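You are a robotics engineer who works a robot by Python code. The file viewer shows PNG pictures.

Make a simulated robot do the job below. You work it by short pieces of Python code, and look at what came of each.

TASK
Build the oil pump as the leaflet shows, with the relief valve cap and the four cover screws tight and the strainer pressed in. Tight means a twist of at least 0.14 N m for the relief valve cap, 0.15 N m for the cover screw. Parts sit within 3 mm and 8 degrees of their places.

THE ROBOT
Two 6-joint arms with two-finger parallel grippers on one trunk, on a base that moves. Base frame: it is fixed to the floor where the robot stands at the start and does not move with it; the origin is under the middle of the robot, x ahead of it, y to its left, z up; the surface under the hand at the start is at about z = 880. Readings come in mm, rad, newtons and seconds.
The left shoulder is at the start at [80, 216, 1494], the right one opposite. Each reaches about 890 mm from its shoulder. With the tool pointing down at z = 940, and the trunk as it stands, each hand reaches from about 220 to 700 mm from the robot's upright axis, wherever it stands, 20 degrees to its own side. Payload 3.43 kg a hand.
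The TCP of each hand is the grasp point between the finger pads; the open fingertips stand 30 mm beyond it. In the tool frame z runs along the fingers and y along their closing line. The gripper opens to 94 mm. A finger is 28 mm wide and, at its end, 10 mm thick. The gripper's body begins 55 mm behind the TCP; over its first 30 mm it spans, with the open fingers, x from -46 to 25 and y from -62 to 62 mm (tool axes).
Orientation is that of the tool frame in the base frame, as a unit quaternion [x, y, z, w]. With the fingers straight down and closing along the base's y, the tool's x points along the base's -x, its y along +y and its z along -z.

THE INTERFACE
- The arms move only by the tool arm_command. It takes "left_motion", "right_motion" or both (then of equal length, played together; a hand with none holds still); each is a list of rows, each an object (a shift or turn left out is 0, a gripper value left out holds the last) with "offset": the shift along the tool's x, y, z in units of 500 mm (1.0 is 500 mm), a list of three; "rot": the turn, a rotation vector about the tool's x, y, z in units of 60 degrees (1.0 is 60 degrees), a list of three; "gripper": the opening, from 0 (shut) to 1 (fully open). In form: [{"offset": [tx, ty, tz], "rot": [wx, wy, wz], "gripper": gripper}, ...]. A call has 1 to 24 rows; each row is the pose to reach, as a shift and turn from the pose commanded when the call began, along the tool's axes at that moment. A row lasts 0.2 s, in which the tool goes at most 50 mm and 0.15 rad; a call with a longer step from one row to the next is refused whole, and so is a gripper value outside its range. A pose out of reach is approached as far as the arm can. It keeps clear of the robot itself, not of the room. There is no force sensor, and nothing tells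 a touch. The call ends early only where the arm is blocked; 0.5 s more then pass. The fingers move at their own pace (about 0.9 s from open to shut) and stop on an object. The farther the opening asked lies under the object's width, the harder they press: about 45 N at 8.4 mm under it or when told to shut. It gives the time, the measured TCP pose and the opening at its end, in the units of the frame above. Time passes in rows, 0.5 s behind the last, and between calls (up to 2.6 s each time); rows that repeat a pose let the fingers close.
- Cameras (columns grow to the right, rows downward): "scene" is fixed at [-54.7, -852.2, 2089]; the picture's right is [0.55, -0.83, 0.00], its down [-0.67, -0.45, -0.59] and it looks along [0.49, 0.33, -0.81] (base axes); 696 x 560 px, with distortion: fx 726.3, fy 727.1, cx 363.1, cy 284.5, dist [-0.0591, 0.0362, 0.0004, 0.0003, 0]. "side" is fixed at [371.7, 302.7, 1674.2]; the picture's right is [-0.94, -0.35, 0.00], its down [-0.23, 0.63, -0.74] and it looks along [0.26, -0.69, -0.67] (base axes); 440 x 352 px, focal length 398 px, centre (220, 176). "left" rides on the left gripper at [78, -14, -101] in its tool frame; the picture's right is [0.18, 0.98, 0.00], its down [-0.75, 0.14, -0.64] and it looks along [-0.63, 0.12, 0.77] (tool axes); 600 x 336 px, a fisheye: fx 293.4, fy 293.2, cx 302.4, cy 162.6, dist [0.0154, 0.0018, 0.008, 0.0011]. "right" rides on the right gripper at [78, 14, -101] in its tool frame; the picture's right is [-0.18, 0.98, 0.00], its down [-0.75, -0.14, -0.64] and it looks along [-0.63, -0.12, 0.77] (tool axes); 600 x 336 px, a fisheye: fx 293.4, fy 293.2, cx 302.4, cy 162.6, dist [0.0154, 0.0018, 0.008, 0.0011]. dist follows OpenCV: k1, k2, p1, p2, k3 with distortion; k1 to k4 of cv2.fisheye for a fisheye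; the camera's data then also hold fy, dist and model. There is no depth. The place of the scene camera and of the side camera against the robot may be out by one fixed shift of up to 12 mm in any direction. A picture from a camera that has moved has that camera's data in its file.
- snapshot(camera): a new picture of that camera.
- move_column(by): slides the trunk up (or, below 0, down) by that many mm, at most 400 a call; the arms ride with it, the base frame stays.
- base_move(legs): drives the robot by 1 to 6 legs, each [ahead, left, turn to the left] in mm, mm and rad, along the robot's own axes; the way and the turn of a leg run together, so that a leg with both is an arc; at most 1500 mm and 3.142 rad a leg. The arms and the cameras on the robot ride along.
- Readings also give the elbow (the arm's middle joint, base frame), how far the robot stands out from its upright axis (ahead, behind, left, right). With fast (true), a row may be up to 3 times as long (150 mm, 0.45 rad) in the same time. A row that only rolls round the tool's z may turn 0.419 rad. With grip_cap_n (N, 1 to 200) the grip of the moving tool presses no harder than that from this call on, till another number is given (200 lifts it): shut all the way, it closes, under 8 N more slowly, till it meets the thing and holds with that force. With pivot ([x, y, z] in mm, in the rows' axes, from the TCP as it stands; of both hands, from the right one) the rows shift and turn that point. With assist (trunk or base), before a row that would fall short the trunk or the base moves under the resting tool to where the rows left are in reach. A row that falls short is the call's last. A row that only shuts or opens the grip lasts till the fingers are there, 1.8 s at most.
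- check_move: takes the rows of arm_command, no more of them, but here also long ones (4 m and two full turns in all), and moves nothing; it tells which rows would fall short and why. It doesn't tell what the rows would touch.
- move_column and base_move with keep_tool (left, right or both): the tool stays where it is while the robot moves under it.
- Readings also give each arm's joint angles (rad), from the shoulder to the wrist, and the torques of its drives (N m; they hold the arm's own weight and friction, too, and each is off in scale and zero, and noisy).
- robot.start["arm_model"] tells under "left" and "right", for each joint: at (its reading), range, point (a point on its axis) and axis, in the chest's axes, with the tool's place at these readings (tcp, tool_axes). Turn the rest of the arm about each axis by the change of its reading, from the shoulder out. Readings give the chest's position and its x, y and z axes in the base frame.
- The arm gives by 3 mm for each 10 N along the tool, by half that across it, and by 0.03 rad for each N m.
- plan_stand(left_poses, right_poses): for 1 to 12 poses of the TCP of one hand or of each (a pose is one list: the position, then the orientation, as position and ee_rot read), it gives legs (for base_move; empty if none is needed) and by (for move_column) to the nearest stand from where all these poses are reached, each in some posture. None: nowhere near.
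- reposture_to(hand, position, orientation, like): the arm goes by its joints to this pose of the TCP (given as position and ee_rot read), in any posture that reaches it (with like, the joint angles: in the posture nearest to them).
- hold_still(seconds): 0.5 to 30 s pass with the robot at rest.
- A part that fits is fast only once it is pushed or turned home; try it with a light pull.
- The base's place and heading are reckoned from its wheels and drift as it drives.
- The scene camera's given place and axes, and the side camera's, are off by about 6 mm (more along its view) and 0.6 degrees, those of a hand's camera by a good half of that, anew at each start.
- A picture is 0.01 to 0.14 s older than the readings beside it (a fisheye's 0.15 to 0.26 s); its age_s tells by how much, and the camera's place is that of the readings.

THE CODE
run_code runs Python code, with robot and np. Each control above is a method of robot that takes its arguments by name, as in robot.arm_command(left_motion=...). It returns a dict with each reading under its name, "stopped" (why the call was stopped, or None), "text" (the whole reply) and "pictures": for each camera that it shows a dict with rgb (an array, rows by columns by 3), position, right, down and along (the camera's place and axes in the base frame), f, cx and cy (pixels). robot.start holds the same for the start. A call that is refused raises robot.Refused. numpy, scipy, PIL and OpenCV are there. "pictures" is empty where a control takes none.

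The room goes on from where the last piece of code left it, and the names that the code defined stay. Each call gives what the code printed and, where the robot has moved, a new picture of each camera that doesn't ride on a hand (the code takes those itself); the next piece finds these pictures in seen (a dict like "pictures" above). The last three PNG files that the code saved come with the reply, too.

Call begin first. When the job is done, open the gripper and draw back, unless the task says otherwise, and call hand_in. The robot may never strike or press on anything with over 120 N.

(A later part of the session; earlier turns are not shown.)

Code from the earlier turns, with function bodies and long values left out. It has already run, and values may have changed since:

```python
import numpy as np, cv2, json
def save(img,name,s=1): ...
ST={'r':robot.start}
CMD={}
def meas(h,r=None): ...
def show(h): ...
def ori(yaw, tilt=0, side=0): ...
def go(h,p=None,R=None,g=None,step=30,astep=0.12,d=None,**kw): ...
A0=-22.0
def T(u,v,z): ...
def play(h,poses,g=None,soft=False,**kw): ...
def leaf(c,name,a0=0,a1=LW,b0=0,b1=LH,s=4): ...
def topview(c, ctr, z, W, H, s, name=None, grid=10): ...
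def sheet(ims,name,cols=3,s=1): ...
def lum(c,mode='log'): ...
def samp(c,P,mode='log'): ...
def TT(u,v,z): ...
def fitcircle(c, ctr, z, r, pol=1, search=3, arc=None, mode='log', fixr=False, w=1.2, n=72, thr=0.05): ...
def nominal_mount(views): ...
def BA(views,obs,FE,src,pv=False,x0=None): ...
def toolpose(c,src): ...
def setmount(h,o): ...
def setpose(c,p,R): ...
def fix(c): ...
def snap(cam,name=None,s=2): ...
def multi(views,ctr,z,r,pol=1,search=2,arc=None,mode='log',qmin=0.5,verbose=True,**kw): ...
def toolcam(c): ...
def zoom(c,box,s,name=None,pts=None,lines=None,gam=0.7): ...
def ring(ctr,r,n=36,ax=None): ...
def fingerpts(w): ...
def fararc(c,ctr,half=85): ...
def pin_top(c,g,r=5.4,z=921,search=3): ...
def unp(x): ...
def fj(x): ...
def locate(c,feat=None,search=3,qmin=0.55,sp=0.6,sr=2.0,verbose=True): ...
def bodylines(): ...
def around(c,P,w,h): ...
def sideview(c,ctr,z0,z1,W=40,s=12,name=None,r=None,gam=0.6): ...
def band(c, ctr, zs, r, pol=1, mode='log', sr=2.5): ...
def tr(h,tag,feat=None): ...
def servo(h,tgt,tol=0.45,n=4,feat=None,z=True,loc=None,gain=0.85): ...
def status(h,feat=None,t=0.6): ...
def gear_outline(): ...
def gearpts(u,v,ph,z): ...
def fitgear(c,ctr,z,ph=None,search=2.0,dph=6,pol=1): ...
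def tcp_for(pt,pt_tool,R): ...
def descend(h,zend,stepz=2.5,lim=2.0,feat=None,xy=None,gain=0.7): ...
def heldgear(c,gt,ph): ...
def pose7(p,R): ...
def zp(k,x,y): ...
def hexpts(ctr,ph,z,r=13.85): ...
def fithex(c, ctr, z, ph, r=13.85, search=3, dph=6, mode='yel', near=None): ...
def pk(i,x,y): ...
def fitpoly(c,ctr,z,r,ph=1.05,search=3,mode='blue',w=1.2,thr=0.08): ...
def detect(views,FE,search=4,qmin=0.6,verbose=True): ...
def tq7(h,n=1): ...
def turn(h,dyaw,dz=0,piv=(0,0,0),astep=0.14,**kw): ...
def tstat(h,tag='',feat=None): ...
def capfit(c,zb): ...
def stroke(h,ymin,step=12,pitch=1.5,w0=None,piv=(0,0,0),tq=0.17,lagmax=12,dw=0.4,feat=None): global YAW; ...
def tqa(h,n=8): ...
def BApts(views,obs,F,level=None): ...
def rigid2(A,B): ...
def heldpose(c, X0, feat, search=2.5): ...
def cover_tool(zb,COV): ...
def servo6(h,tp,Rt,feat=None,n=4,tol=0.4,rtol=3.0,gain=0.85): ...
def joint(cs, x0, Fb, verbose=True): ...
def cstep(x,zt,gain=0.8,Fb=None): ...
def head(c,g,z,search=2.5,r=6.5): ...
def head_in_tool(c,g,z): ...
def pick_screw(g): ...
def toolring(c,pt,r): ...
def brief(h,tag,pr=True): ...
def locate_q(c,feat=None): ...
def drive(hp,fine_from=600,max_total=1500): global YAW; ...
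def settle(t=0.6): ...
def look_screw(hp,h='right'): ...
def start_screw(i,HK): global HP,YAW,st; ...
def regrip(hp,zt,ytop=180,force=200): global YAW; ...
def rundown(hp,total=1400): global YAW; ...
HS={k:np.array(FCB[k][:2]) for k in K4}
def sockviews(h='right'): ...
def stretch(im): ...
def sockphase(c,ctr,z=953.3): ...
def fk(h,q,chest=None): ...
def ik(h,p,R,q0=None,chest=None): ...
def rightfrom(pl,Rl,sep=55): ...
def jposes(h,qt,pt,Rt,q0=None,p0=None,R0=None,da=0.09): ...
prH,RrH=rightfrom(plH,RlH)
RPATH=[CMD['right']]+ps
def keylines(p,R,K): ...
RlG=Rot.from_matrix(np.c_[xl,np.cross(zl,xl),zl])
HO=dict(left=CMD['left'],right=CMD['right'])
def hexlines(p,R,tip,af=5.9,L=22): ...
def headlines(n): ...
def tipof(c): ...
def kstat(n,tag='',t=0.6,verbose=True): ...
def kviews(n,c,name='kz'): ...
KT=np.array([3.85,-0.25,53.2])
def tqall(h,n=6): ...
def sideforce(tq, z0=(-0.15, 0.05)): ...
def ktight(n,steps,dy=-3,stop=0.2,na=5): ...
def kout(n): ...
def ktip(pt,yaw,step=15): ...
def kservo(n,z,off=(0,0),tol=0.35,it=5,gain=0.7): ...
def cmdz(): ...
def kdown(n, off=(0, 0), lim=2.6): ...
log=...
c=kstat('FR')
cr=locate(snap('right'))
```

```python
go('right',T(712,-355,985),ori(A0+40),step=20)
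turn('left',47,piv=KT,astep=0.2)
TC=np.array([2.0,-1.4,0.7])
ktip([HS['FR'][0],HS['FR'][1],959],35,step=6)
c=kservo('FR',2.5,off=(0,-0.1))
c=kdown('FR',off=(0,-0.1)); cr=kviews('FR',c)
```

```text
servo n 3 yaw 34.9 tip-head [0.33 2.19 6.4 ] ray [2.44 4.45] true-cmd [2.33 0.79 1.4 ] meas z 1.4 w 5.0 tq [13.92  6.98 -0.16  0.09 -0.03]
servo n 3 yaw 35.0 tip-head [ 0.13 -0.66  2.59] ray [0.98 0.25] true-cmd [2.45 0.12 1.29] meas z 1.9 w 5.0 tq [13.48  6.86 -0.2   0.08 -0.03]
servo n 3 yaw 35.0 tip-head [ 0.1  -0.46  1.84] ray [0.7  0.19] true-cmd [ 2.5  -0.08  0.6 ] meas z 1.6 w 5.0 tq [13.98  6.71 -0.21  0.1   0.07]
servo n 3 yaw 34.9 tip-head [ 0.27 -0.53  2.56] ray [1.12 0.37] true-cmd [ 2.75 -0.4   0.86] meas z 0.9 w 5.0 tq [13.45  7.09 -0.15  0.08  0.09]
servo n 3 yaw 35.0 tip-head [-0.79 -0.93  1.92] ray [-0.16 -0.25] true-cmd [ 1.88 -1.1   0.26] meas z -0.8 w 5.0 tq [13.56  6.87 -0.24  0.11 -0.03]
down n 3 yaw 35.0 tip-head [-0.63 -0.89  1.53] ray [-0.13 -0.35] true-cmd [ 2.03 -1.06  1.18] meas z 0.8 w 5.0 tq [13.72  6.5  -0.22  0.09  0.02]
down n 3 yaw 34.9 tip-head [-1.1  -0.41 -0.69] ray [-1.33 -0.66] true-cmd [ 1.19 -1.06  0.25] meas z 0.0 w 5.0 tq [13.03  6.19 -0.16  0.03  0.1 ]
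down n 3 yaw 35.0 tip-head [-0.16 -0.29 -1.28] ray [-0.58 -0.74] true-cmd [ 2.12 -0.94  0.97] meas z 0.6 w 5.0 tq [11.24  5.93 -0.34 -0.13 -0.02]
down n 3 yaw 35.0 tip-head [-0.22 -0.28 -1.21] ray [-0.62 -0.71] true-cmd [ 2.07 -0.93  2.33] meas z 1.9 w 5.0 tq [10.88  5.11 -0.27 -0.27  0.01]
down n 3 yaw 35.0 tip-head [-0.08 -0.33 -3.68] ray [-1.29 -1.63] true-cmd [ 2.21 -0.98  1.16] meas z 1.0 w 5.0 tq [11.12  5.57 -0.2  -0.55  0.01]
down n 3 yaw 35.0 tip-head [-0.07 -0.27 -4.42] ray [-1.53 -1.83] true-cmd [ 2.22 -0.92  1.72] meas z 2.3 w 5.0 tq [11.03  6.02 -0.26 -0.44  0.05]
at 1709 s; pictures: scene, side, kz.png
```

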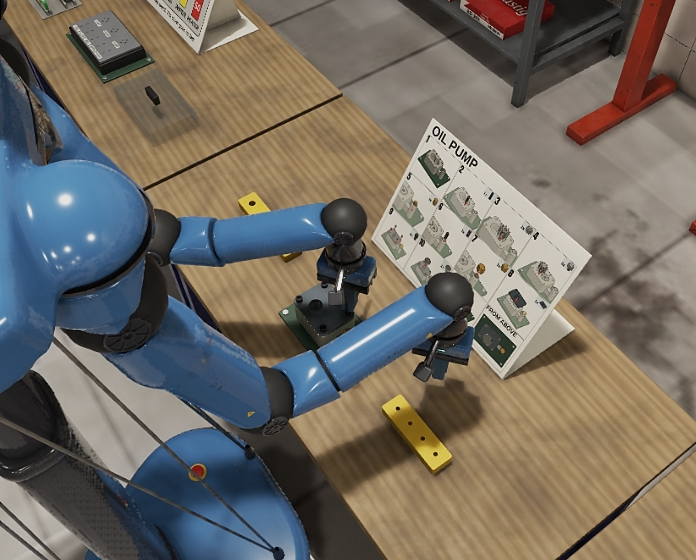

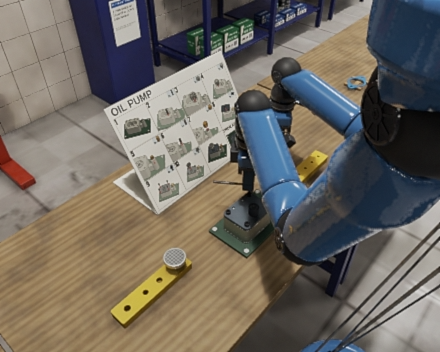

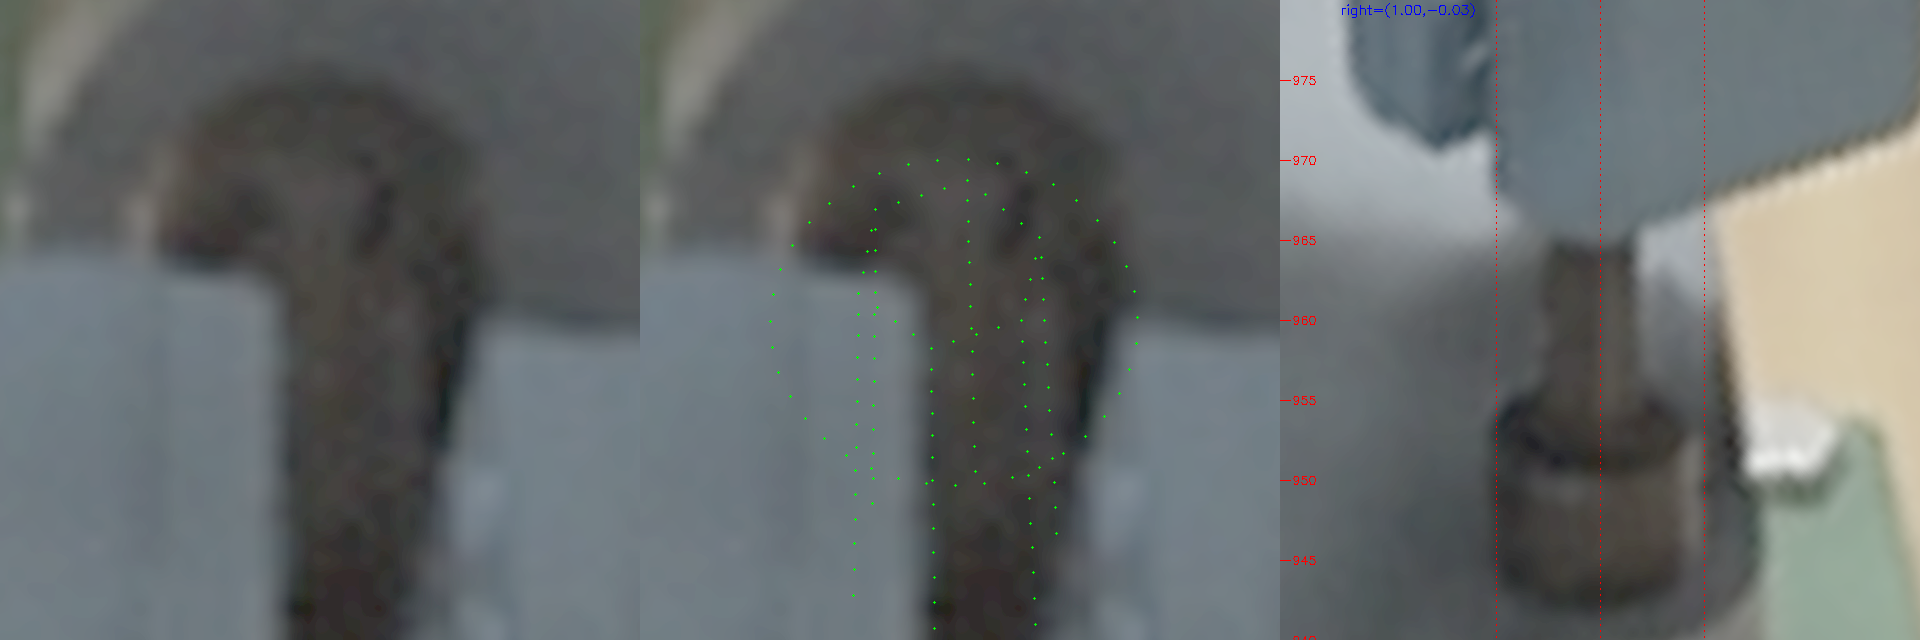

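```python
go('left',d=[0,0,-0.7],step=1.5,soft=True); c=kstat('FR')
log=ktight('FR',18,dy=-7,stop=0.15,na=4)
c=kstat('FR')
if -np.mean(log[-2:])>0.12 and c['e'][2]<-3: log=ktight('FR',12,dy=-4,stop=0.28,na=6)
c=kstat('FR'); cr=kviews('FR',c)
```

```text
n 3 yaw 35.0 tip-head [-0.1  -0.36 -5.23] ray [-1.82 -2.21] true-cmd [ 2.19 -1.01  1.61] meas z 1.0 w 5.0 tq [13.4   5.47 -0.25 -0.01 -0.03]
cmd yaw 28.0 lag 0.65 tq -0.195 w 5.0 dz 1.1 F [ 2.1 -0.9] q7 1.114
 n 3 yaw 28.5 tip-head [-0.12 -0.25 -5.51] ray [-2.12 -1.97] true-cmd [ 2.17 -0.9   1.36] meas z 1.1 w 5.0 tq [14.2   6.83 -0.38  0.58 -0.21]
cmd yaw 24.0 lag 0.86 tq -0.153 w 5.0 dz 1.1 F [0.9 0.4] q7 1.049
cmd yaw 20.0 lag 0.97 tq -0.197 w 5.0 dz 1.3 F [ 0.3 -0.2] q7 0.977
cmd yaw 16.0 lag 0.84 tq -0.220 w 5.0 dz 1.3 F [ 0.4 -0. ] q7 0.908
cmd yaw 12.0 lag 1.17 tq -0.292 w 5.0 dz 1.3 F [0.6 0.2] q7 0.841
cmd yaw 8.0 lag 1.03 tq -0.225 w 5.0 dz 1.6 F [-1.2 -1.8] q7 0.773
cmd yaw 4.0 lag 0.86 tq -0.343 w 5.0 dz 1.7 F [-0. -3.] q7 0.702
 n 3 yaw 4.7 tip-head [-0.24 -0.44 -5.35] ray [-2.7  -1.16] true-cmd [ 2.05 -1.08  1.61] meas z 1.7 w 5.0 tq [14.28  6.5   0.38  0.51 -0.29]
at 1735 s; pictures: scene, side, kz.png
```

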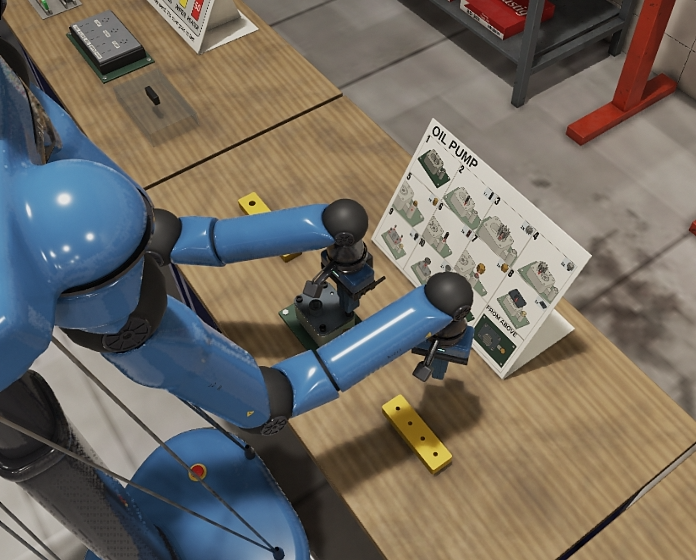

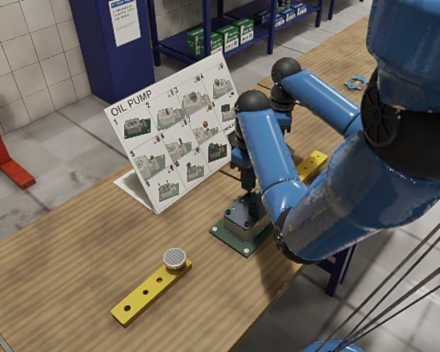

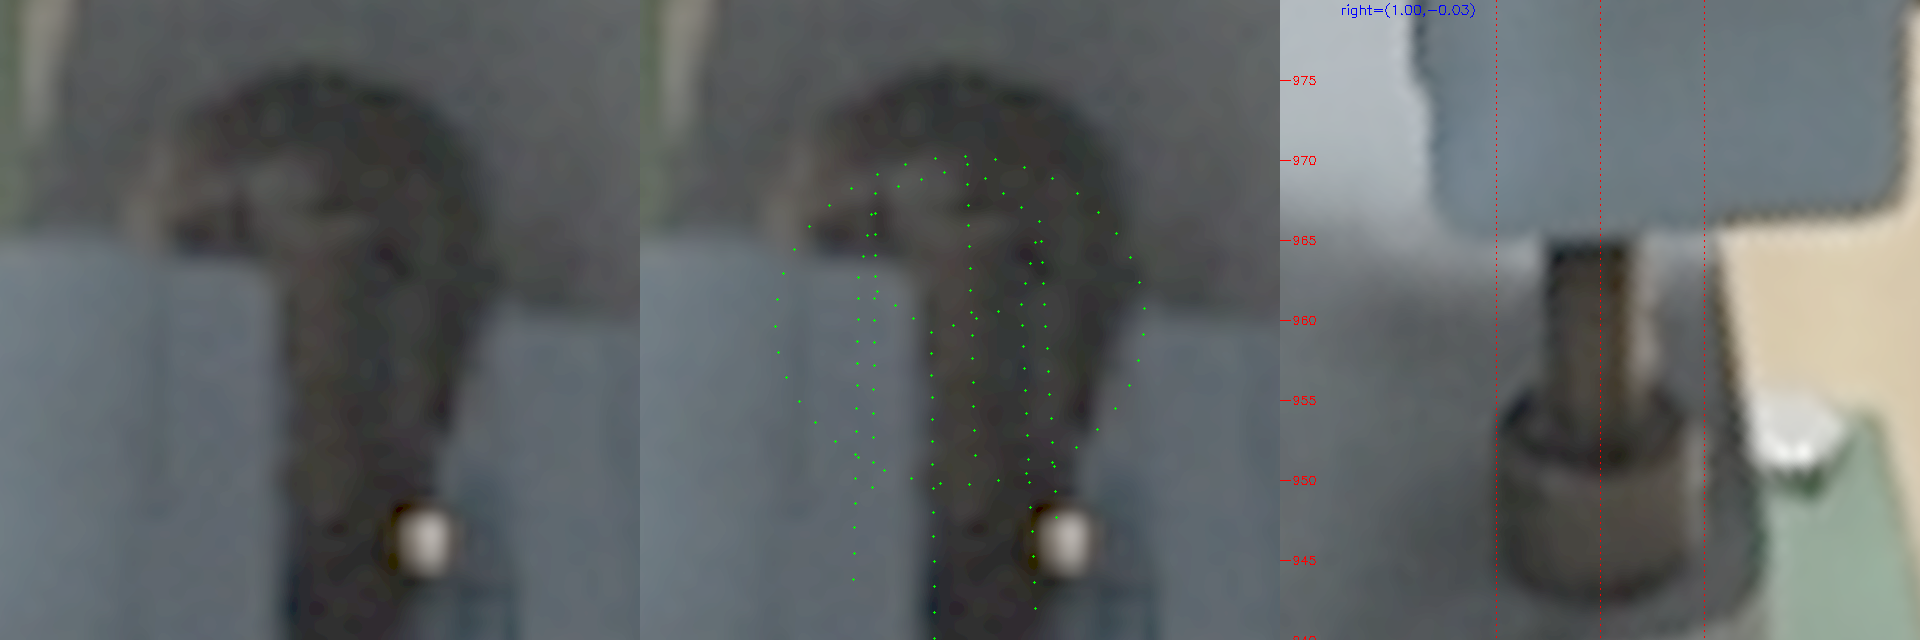

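```python
kout('FR')
TC=np.array([1.2,-1.2,0.7])
ktip([HS['FL'][0],HS['FL'][1],966],0)
ktip([HS['NL'][0]+13,HS['NL'][1]+2,966],-10)
go('right',T(655,-305,985),ori(A0+50),step=20)
c=kstat('NL'); print(sockphase(c,HS['NL']))
c1=c
ktip([HS['NL'][0]+12,HS['NL'][1]+9,966],30); c=kstat('NL'); print(sockphase(c,HS['NL']))
sheet([stretch(topview(k,HS['NL'],953.3,22,22,28,grid=0)) for k in (c1,c)]+[np.vstack([c1['rgb'],c['rgb']])],'kz',3)
```

```text
back 0.002 [ 1.7 -1.5]
up dz 0.9 [-0.86, 12.61, 1.49, 6.02, -0.23, -0.27, 0.04] 5.0
up dz 0.6 [-1.23, 14.32, 1.74, 6.78, -0.18, 0.1, 0.11] 5.0
up dz 1.3 [-1.61, 13.73, 1.37, 6.3, -0.14, 0.12, 0.0] 5.0
 n 4 yaw -9.9 tip-head [15.22  4.18 13.24] ray [21.58  4.4 ] true-cmd [3.42 0.98 1.24] meas z 0.7 w 5.0 tq [10.19  5.93 -0.23  0.05 -0.07]
[ 0.22 -9.   -0.4   0.2 ]
 n 4 yaw 30.2 tip-head [12.12 10.07 13.86] ray [17.07 14.58] true-cmd [ 1.32 -0.13  1.86] meas z 2.2 w 5.0 tq [ 9.72  5.93 -0.23  0.14  0.  ]
[  0.24 -30.    -0.2    0.  ]
at 1749 s; pictures: scene, side, kz.png
```

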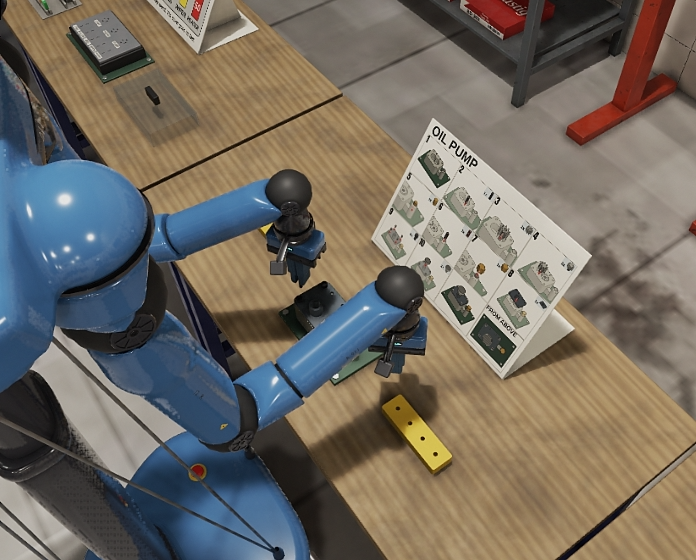

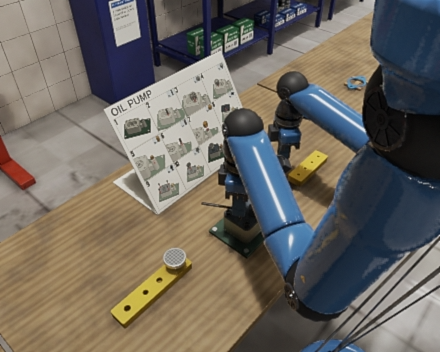

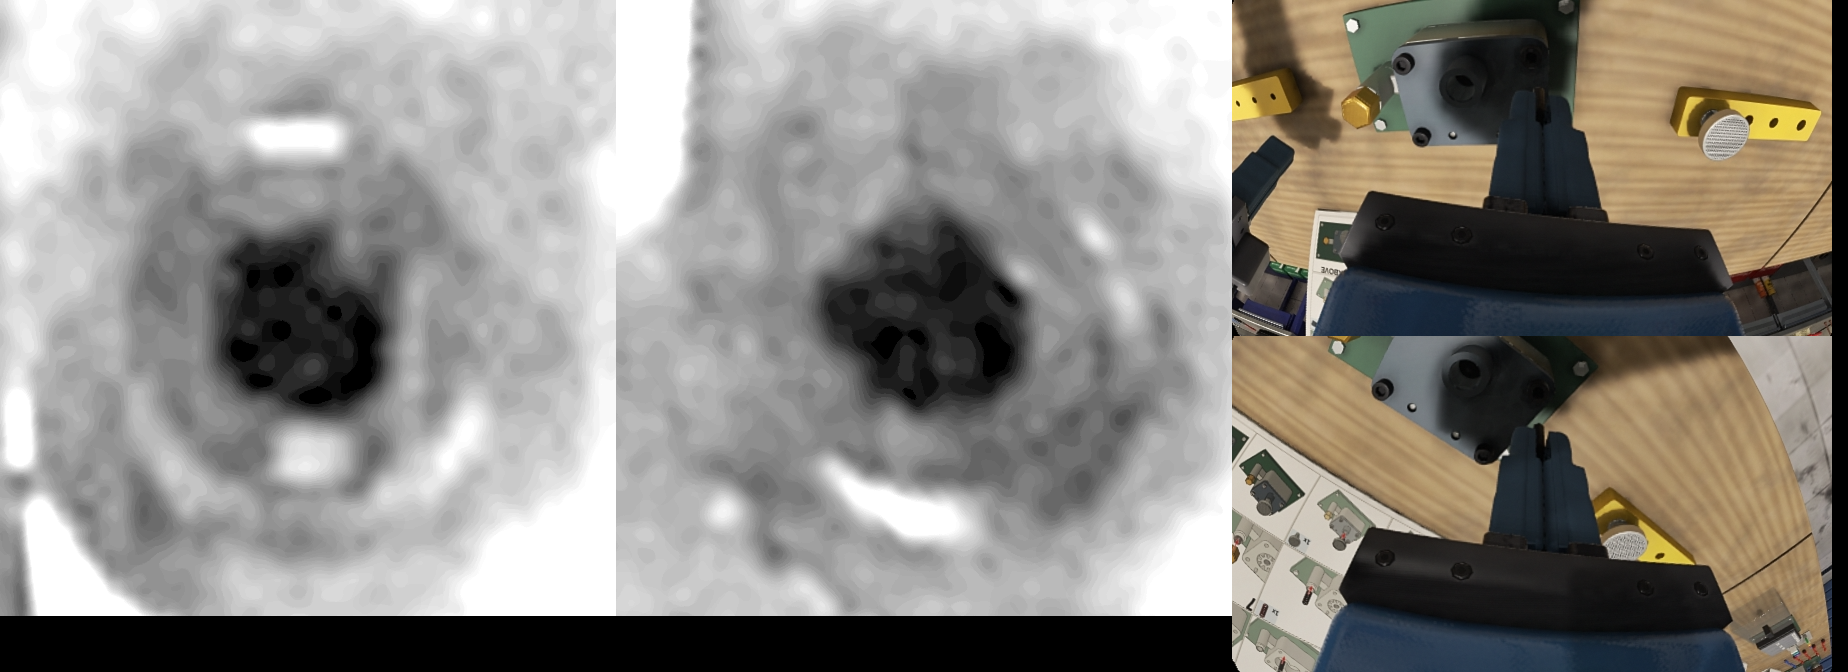

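```python
turn('left',16,piv=KT,astep=0.2)
TC=np.array([1.5,-0.8,1.0])
ktip([HS['NL'][0],HS['NL'][1],959],46,step=6)
c=kservo('NL',2.5,off=(-0.2,0.0))
c=kdown('NL',off=(-0.2,0.0)); cr=kviews('NL',c)
```

```text
servo n 3 yaw 46.1 tip-head [0.16 0.34 7.5 ] ray [2.06 3.42] true-cmd [ 1.66 -0.46  2.8 ] meas z 1.9 w 5.0 tq [10.15  5.82 -0.17  0.09 -0.01]
servo n 3 yaw 46.1 tip-head [-0.04 -0.89  2.43] ray [0.57 0.12] true-cmd [ 1.8  -1.37  2.48] meas z 2.5 w 5.0 tq [ 9.61  6.68 -0.15  0.08  0.07]
servo n 3 yaw 46.1 tip-head [ 0.9  -0.04  2.05] ray [1.42 0.8 ] true-cmd [ 2.85 -1.15  2.05] meas z 1.3 w 5.0 tq [ 9.25  6.88 -0.2   0.09  0.02]
servo n 3 yaw 46.1 tip-head [-0.41 -0.37  1.58] ray [-0.01  0.28] true-cmd [ 2.31 -1.5   1.26] meas z 1.8 w 5.0 tq [ 9.92  6.4  -0.18  0.06  0.01]
servo n 3 yaw 46.1 tip-head [-1.23  0.04  3.48] ray [-0.35  1.48] true-cmd [ 1.34 -1.35  2.52] meas z 2.0 w 5.0 tq [ 9.67  6.47 -0.21  0.14  0.04]
down n 3 yaw 46.1 tip-head [-0.56  0.25  1.55] ray [-0.17  0.89] true-cmd [ 2.02 -1.15  1.89] meas z 2.2 w 5.0 tq [ 9.44  6.17 -0.1   0.03  0.05]
down n 3 yaw 46.1 tip-head [-0.92 -0.8  -0.21] ray [-0.98 -0.88] true-cmd [ 1.43 -2.04  1.43] meas z 0.6 w 5.0 tq [ 9.66  6.96 -0.12  0.02  0.02]
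down n 3 yaw 46.0 tip-head [-0.8  -0.88 -0.52] ray [-0.93 -1.09] true-cmd [ 1.56 -2.13  2.42] meas z 1.5 w 5.0 tq [ 8.63  6.02 -0.14  0.18  0.01]
down n 3 yaw 46.1 tip-head [-1.01 -0.83 -0.59] ray [-1.16 -1.08] true-cmd [ 1.35 -2.08  3.64] meas z 2.8 w 5.0 tq [ 6.76  5.44 -0.18 -0.22 -0.02]
at 1761 s; pictures: scene, side, kz.png
```

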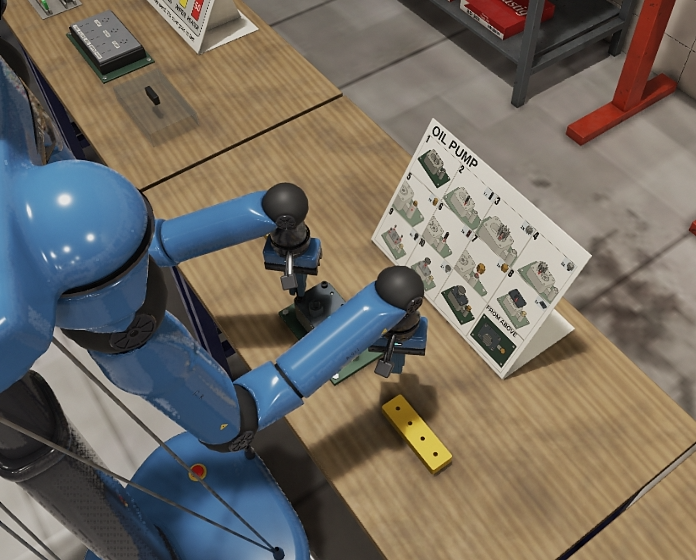

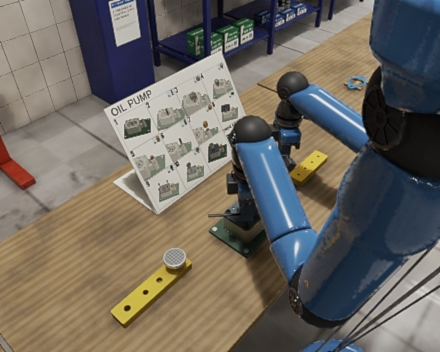

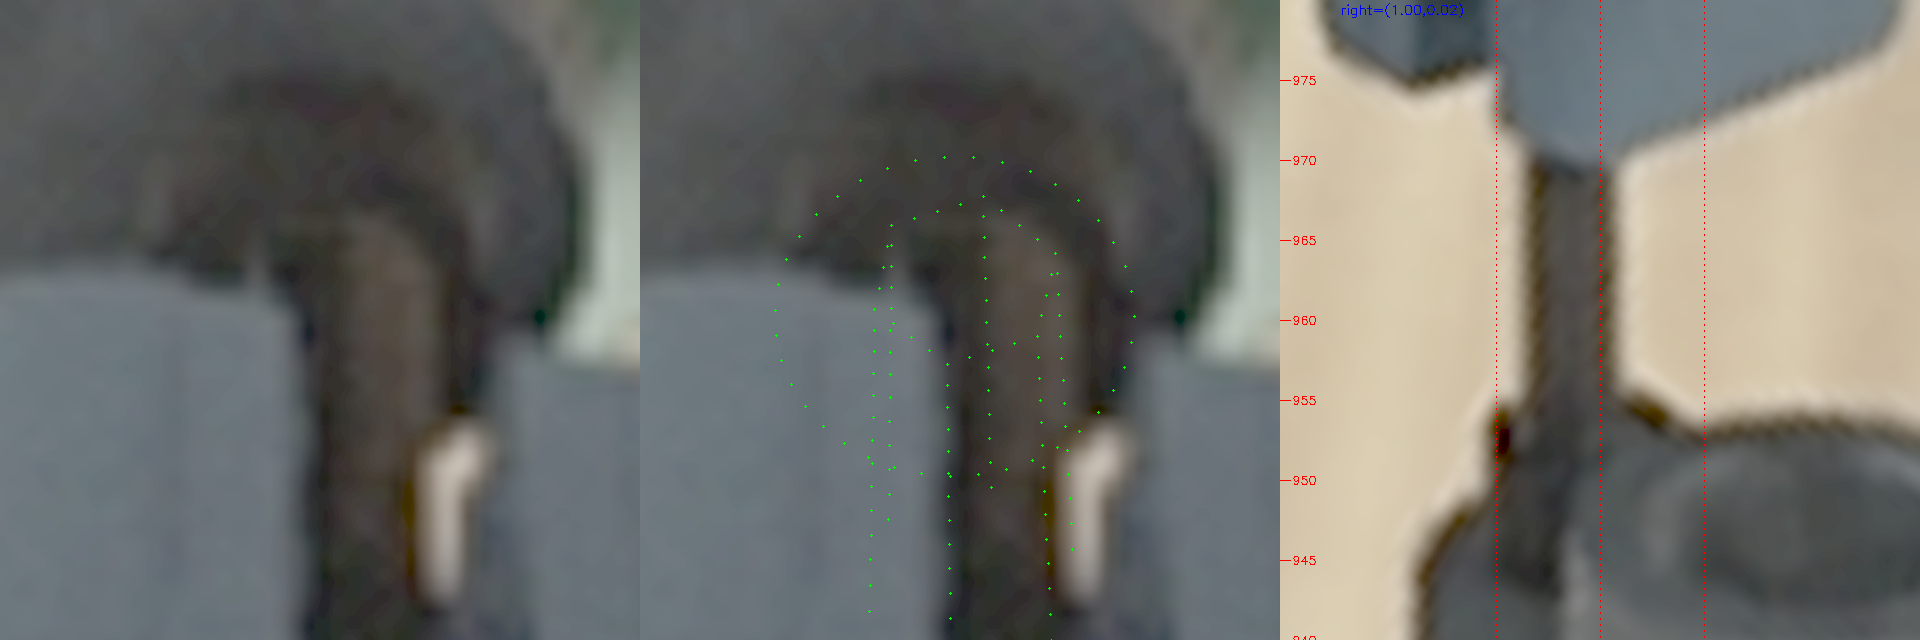

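```python
go('left',d=[0,0,0.6],soft=True); off=np.array([-0.15,-0.1])
for i in range(7):
    e=c['e'][:2]-off
    if np.linalg.norm(e)<0.3 or c['e'][2]<-2.2: break
    go('left',d=T(*(-e/np.linalg.norm(e)*0.45),0),soft=True); c=kstat('NL')
if c['e'][2]>-2.2:
    go('left',d=[0,0,-1.0],soft=True); c=kstat('NL')
    for k in range(11):
        if c['e'][2]<-2.2: break
        turn('left',-5,piv=KT); c=kstat('NL','rock')
        e=c['e'][:2]-off
        if np.linalg.norm(e)>0.35 and c['e'][2]>-2.2: go('left',d=T(*(-e*0.6),0),soft=True)
cr=kviews('NL',c)
```

```text
n 3 yaw 46.1 tip-head [-1.01 -0.84 -0.58] ray [-1.16 -1.08] true-cmd [ 1.01 -2.38  3.05] meas z 2.2 w 5.0 tq [ 7.79  5.47 -0.09  0.1  -0.01]
 n 3 yaw 46.2 tip-head [-0.69 -0.48 -0.67] ray [-0.86 -0.76] true-cmd [ 0.99 -2.31  2.97] meas z 2.2 w 5.0 tq [ 7.85  5.1  -0.5   0.19  0.  ]
 n 2 yaw 46.2 tip-head [-0.02 -0.41 -2.32] ray [-0.61 -1.36] true-cmd [ 1.29 -2.5   1.32] meas z 0.9 w 5.0 tq [ 8.81  6.82 -0.3  -0.18  0.08]
at 1764 s; pictures: scene, side, kz.png
```

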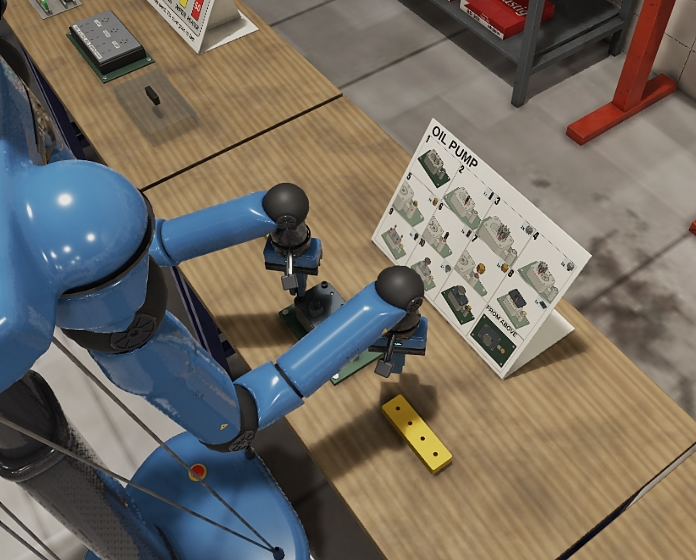

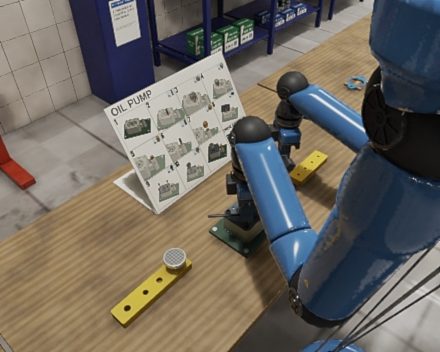

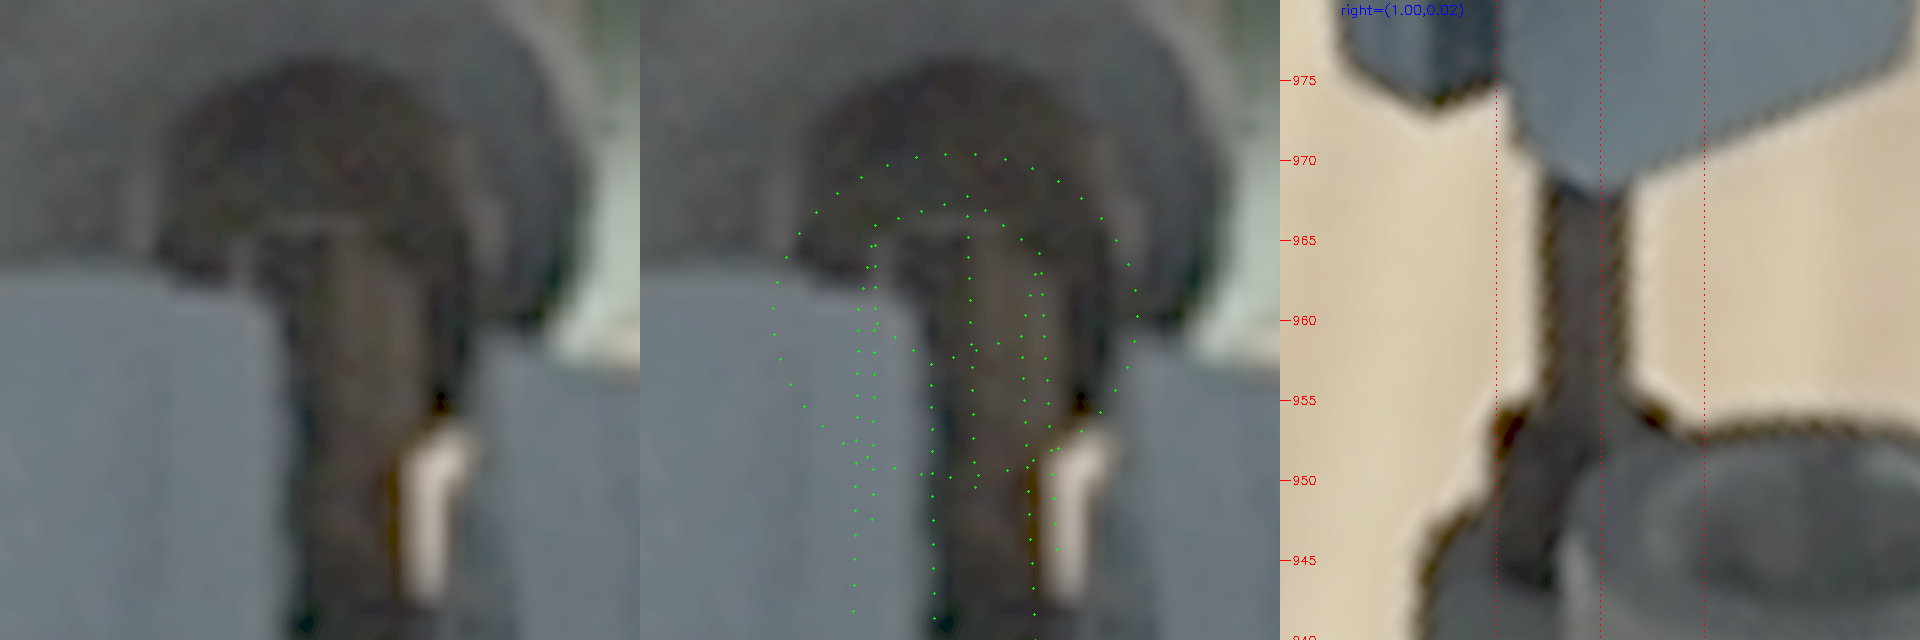

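```python
for i in range(3):
    go('left',d=[0,0,-1.2],step=1.5,soft=True); c=kstat('NL')
    if c['e'][2]<-4.8 or ST['r']['left_position'][2]-CMD['left'][0][2]>3.2: break
if c['e'][2]<-3.3:
    log=ktight('NL',20,dy=-7,stop=0.15,na=4)
    c=kstat('NL')
    if -np.mean(log[-2:])>0.12 and c['e'][2]<-3: log=ktight('NL',12,dy=-4,stop=0.28,na=6)
c=kstat('NL'); cr=kviews('NL',c)
```

```text
n 3 yaw 46.2 tip-head [-0.16 -0.25 -3.02] ray [-0.93 -1.49] true-cmd [ 1.15 -2.34  1.82] meas z 0.9 w 5.0 tq [ 7.68  6.39 -0.25 -0.43  0.08]
 n 3 yaw 46.2 tip-head [-0.06 -0.26 -4.19] ray [-1.13 -1.98] true-cmd [ 1.25 -2.35  1.84] meas z 1.0 w 5.0 tq [ 7.65  5.67 -0.22 -0.57  0.  ]
 n 3 yaw 46.2 tip-head [-0.08 -0.22 -4.79] ray [-1.31 -2.19] true-cmd [ 1.23 -2.31  2.45] meas z 0.8 w 5.0 tq [ 6.62  5.54 -0.18 -1.01  0.01]
cmd yaw 39.0 lag 0.49 tq -0.018 w 5.0 dz 0.7 F [-2.4  2.2] q7 1.216
cmd yaw 32.0 lag 0.67 tq -0.178 w 5.0 dz 2.5 F [0.2 2.7] q7 1.094
cmd yaw 25.0 lag 0.67 tq -0.225 w 5.0 dz 2.1 F [-0.4  0.6] q7 0.977
 n 3 yaw 25.7 tip-head [-0.1  -0.16 -5.1 ] ray [-2.07 -1.67] true-cmd [ 1.01 -2.07  2.21] meas z 2.1 w 5.0 tq [ 7.51  5.5  -0.29 -0.16 -0.24]
cmd yaw 21.0 lag 0.77 tq -0.213 w 5.0 dz 2.1 F [0.3 0.3] q7 0.908
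cmd yaw 17.0 lag 0.53 tq -0.245 w 5.0 dz 2.1 F [0.  0.5] q7 0.836
cmd yaw 13.0 lag 0.17 tq -0.242 w 5.0 dz 0.9 F [ 0.1 -0. ] q7 0.759
cmd yaw 9.0 lag 0.14 tq -0.310 w 5.0 dz 0.9 F [3.3 1.1] q7 0.689
cmd yaw 5.0 lag 0.79 tq -0.262 w 5.0 dz 0.9 F [0.7 0.6] q7 0.628
 n 3 yaw 5.6 tip-head [-0.17 -0.34 -5.06] ray [-2.5  -1.06] true-cmd [ 1.22 -2.16  2.32] meas z 0.9 w 5.0 tq [ 9.38  5.58 -0.16 -0.01 -0.34]
at 1795 s; pictures: scene, side, kz.png
```

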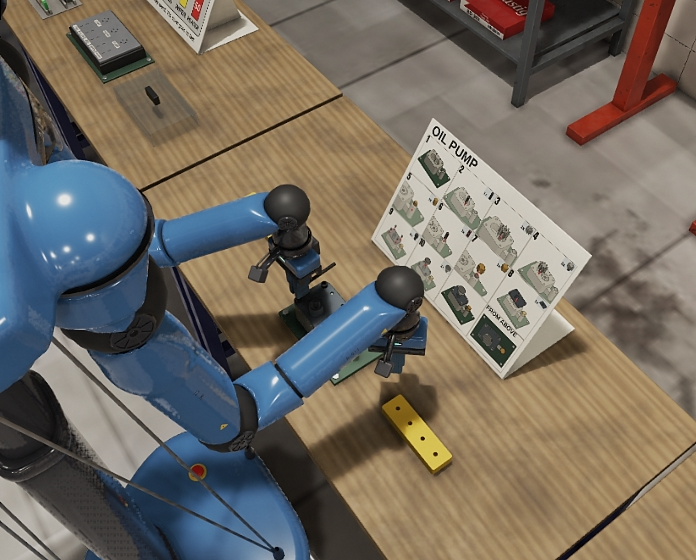

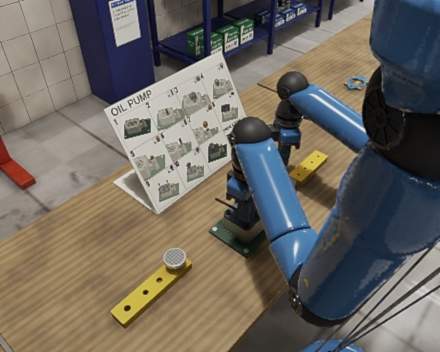

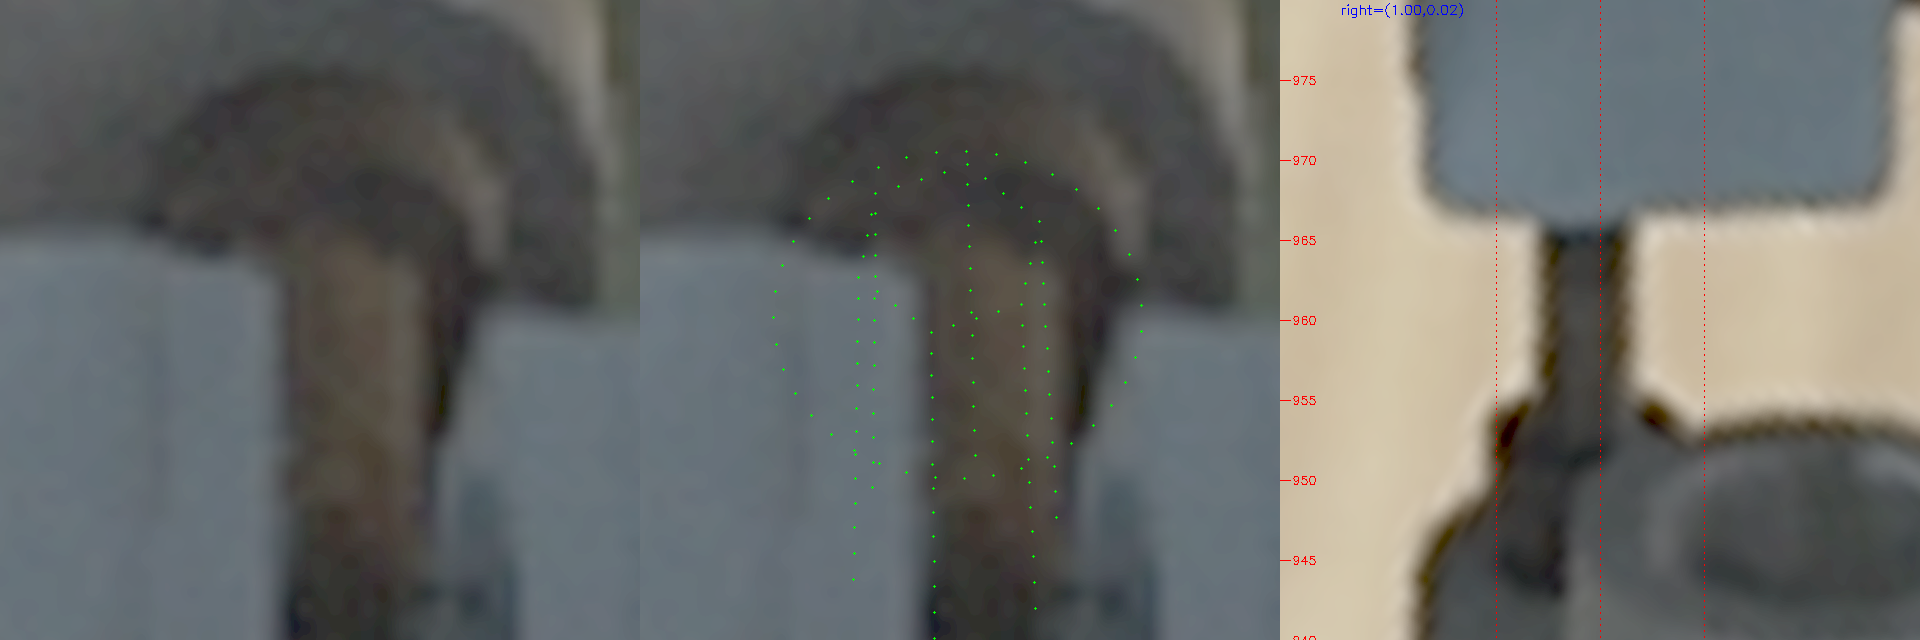

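```python
kout('NL')
def kinsert(n,yaw,off):
    off=np.array(off,float)
    ktip([HS[n][0],HS[n][1],959],yaw,step=6)
    c=kservo(n,2.5,off=off,it=3); c=kdown(n,off=off)
    if c['e'][2]>-2.2:
        go('left',d=[0,0,0.6],soft=True)
        for i in range(7):
            e=c['e'][:2]-off
            if np.linalg.norm(e)<0.3 or c['e'][2]<-2.2: break
            go('left',d=T(*(-e/np.linalg.norm(e)*0.45),0),soft=True); c=kstat(n,'slide')
    if c['e'][2]>-2.2:
        go('left',d=[0,0,-1.0],soft=True); c=kstat(n)
        for dy in (-4,-4,-4,4,4,4,4,4):
            if c['e'][2]<-2.2: break
            turn('left',dy,piv=KT); c=kstat(n,'rock')
    for i in range(3):
        if c['e'][2]<-4.6 or c['e'][2]>-2.0 or ST['r']['left_position'][2]-CMD['left'][0][2]>3.2: break
        go('left',d=[0,0,-1.2],step=1.5,soft=True); c=kstat(n,'seat')
    return c
TC=np.array([1.0,-1.2,1.0])
go('right',T(690,-330,985),ori(A0+40),step=20)
ktip([HS['FL'][0],HS['FL'][1],965],9)
c=kinsert('FL',9,(-0.15,0.05))
if c['e'][2]<-3.3: log=ktight('FL',9,dy=-3,stop=0.26,na=6)
c=kstat('FL'); cr=kviews('FL',c)
```

```text
back -0.028 [2.1 2.1]
up dz 1.9 [-0.92, 8.73, 1.65, 6.54, -0.35, -0.33, -0.04] 5.0
up dz 3.5 [-1.13, 9.82, 2.06, 7.02, -0.08, 0.03, -0.03] 5.0
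up dz 1.1 [-0.76, 9.11, 1.97, 6.66, -0.15, 0.06, -0.02] 5.0
servo n 2 yaw 9.3 tip-head [ 1.33 -0.3   5.43] ray [3.77 0.65] true-cmd [ 2.33 -1.5   0.73] meas z 0.4 w 5.0 tq [12.19  6.91 -0.15  0.04 -0.01]
servo n 3 yaw 9.3 tip-head [-0.84  0.12  2.74] ray [0.39 0.6 ] true-cmd [ 1.56 -1.41  0.82] meas z 0.9 w 5.0 tq [11.96  5.96 -0.12 -0.04  0.02]
servo n 3 yaw 9.3 tip-head [-0.03  0.87  3.38] ray [1.5  1.46] true-cmd [ 1.89 -0.61  1.63] meas z 1.3 w 5.0 tq [11.92  6.89 -0.06  0.11  0.05]
down n 3 yaw 9.3 tip-head [-0.45  0.07  2.06] ray [0.48 0.43] true-cmd [ 1.47 -1.41  1.61] meas z 1.8 w 5.0 tq [11.17  6.44 -0.16  0.08  0.03]
down n 2 yaw 9.4 tip-head [-0.61  0.5  -0.25] ray [-0.72  0.45] true-cmd [ 1.13 -0.98  0.6 ] meas z 0.2 w 5.0 tq [11.74  6.66 -0.15  0.06  0.  ]
down n 3 yaw 9.4 tip-head [-1.07  0.91 -0.18] ray [-1.15  0.88] true-cmd [ 0.67 -0.56  1.97] meas z 1.3 w 5.0 tq [10.78  5.7  -0.23  0.1  -0.02]
down n 2 yaw 9.3 tip-head [-1.05  0.33 -0.51] ray [-1.28  0.24] true-cmd [ 0.69 -1.14  2.94] meas z 2.6 w 5.0 tq [11.16  5.14  0.02  0.1   0.05]
slide n 3 yaw 9.4 tip-head [-1.18  0.39 -0.28] ray [-1.3   0.34] true-cmd [ 0.13 -0.95  2.57] meas z 1.2 w 5.0 tq [11.61  6.09 -0.21  0.12  0.05]
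slide n 2 yaw 9.3 tip-head [-0.44 -0.78 -0.53] ray [-0.68 -0.87] true-cmd [ 0.44 -1.98  2.32] meas z 1.7 w 5.0 tq [11.13  6.36 -0.08  0.03  0.08]
slide n 3 yaw 9.3 tip-head [ 0.15 -0.17 -0.77] ray [-0.2  -0.31] true-cmd [ 0.88 -1.79  2.09] meas z 1.8 w 5.0 tq [12.01  6.24 -0.3   0.14  0.03]
slide n 2 yaw 9.3 tip-head [-0.2   0.03 -1.01] ray [-0.66 -0.14] true-cmd [ 0.89 -1.86  1.84] meas z 1.8 w 5.0 tq [11.01  5.86 -0.25 -0.1   0.02]
 n 3 yaw 9.3 tip-head [-0.04 -0.21 -2.77] ray [-1.28 -0.7 ] true-cmd [ 1.06 -2.11  1.08] meas z 0.6 w 5.0 tq [11.43  6.57 -0.36  0.15  0.01]
seat n 3 yaw 9.4 tip-head [-0.11 -0.18 -3.58] ray [-1.72 -0.81] true-cmd [ 0.98 -2.07  1.47] meas z 0.8 w 5.0 tq [11.92  6.4  -0.27  0.15  0.02]
seat n 2 yaw 9.3 tip-head [ 0.03 -0.23 -5.07] ray [-2.24 -1.12] true-cmd [ 1.12 -2.12  1.18] meas z 0.7 w 5.0 tq [11.84  5.59 -0.3   0.17 -0.02]
cmd yaw 6.0 lag 0.49 tq 0.010 w 5.0 dz 1.2 F [1.  0.7] q7 0.571
cmd yaw 3.0 lag 0.94 tq -0.253 w 5.0 dz 1.2 F [0.3 0.2] q7 0.527
cmd yaw 0.0 lag 1.13 tq -0.323 w 5.0 dz 1.2 F [0.2 0.2] q7 0.476
 n 4 yaw 1.0 tip-head [-0.14 -0.3  -4.29] ray [-2.15 -0.74] true-cmd [ 0.96 -2.19  1.99] meas z 1.2 w 5.0 tq [11.86  6.68 -0.09  0.14 -0.41]
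at 1832 s; pictures: scene, side, kz.png
```

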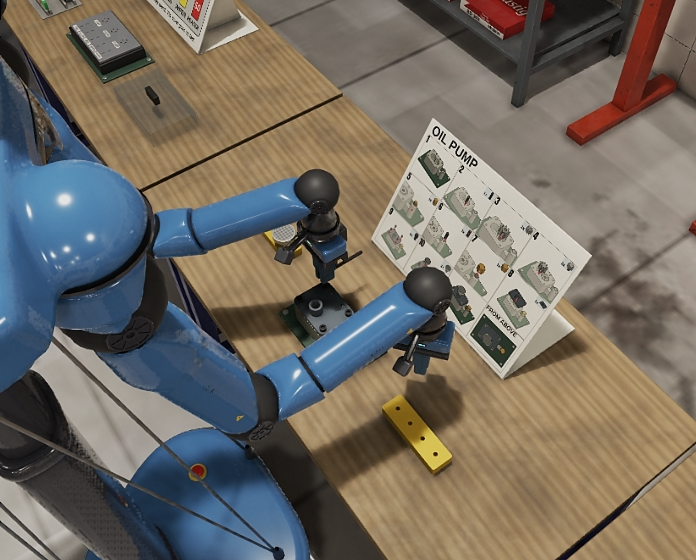

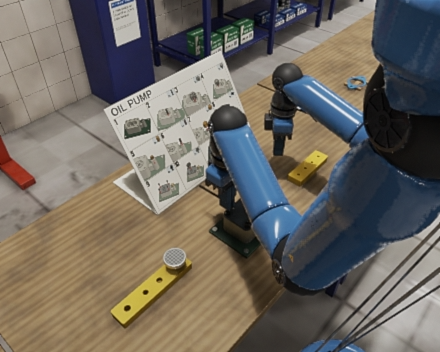

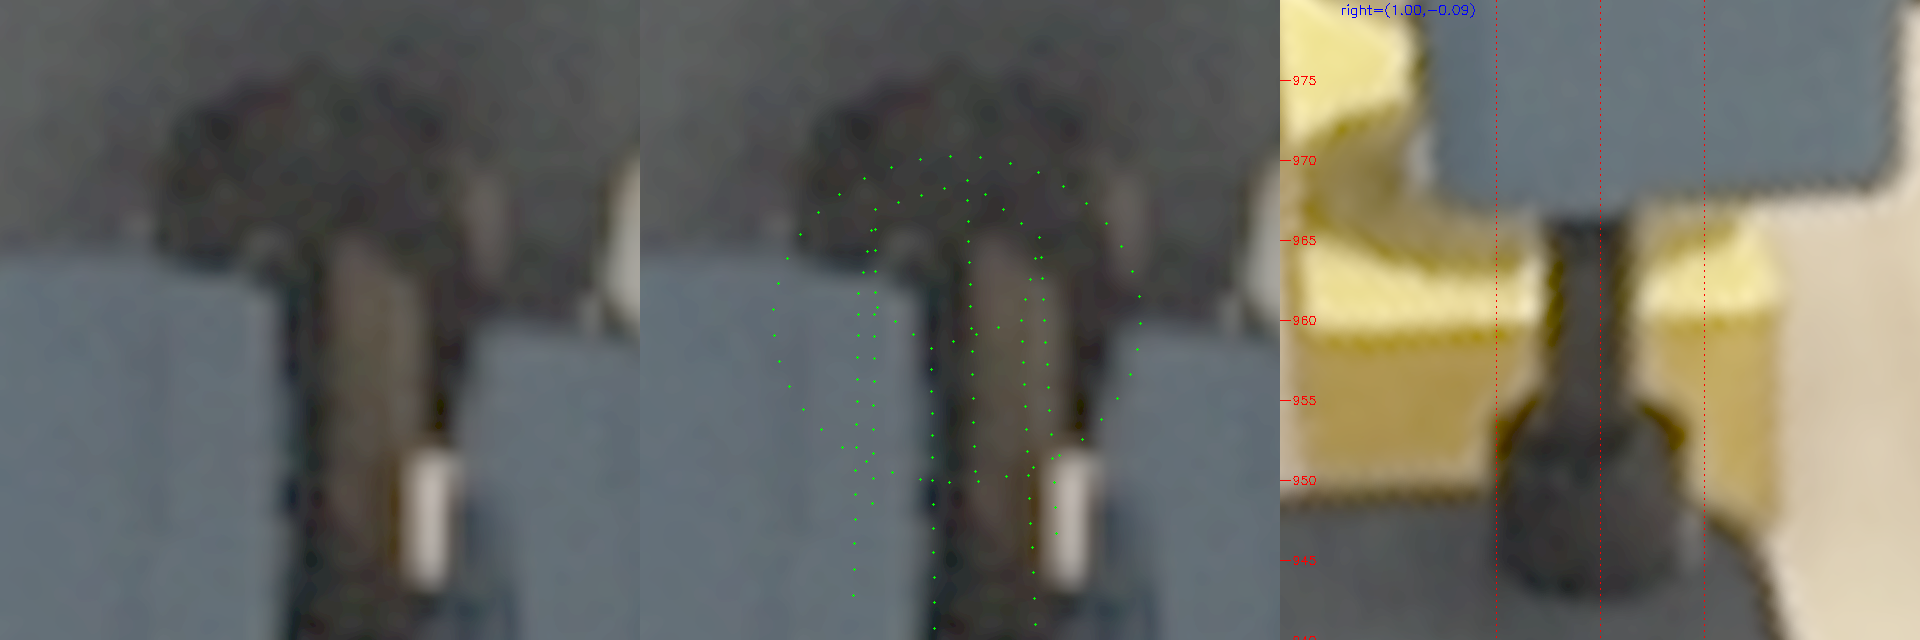

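```python
kout('FL')
go('left',d=[0,0,6],step=6)
go('left',T(690,-70,1050),ori(A0-10,20),step=15)
go('right',T(720,-450,1005),ori(A0-10,10),g=26,step=25)
go('right',*RPATH[0],step=25)
play('right',RPATH[1:-3])
go('right',HO['right'][0]+RrH.apply([0,0,-50]),RrH,step=12)
go('left',T(690,-220,1045),RlG,step=15)
go('left',*HO['left'],step=12); settle(); show('left'); show('right')
c=snap('right'); pl_,Rl_=meas('left')
KL=np.array([[-85.3,0,19.5],[4,0,19.5],[4,0,53]],float)
print('key in right tool',c['pose'][1].inv().apply(pl_+Rl_.apply(KL)-c['pose'][0]))
save(zoom(c,(200,0,400,200),5,lines=keylines(pl_,Rl_,KL)),'hz.png')
```

```text
back -0.0 [-1.1  1.4]
up dz 1.0 [-0.34, 12.19, 1.71, 7.19, -0.91, 0.06, 0.02] 5.0
up dz 2.0 [-1.12, 11.52, 1.42, 6.9, -0.24, 0.12, 0.02] 5.0
up dz 2.6 [-1.39, 12.01, 1.53, 6.47, -0.12, 0.17, 0.08] 5.0
left t 1858.8 p [ 518.  -557.1 1040.6] z-axis [ 0.19 -0.28 -0.94] yaw -56.5 w 5.0 q [-0.841, 0.532, 0.0, 1.236, -0.079, -1.429, 0.232] err [3.6  0.12 2.07]
right t 1858.8 p [ 486.6 -657.4 1044.4] z-axis [0.84 0.55 0.  ] yaw -146.9 w 26.4 q [0.744, 0.208, 0.0, 1.131, 1.541, -1.695, 2.557] err [-1.84  0.52  1.26]
key in right tool [[ 21.1   -0.34  81.99]
 [-68.2   -0.73  81.22]
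 [-68.34  32.77  81.29]]
at 1859 s; pictures: scene, side, hz.png
```

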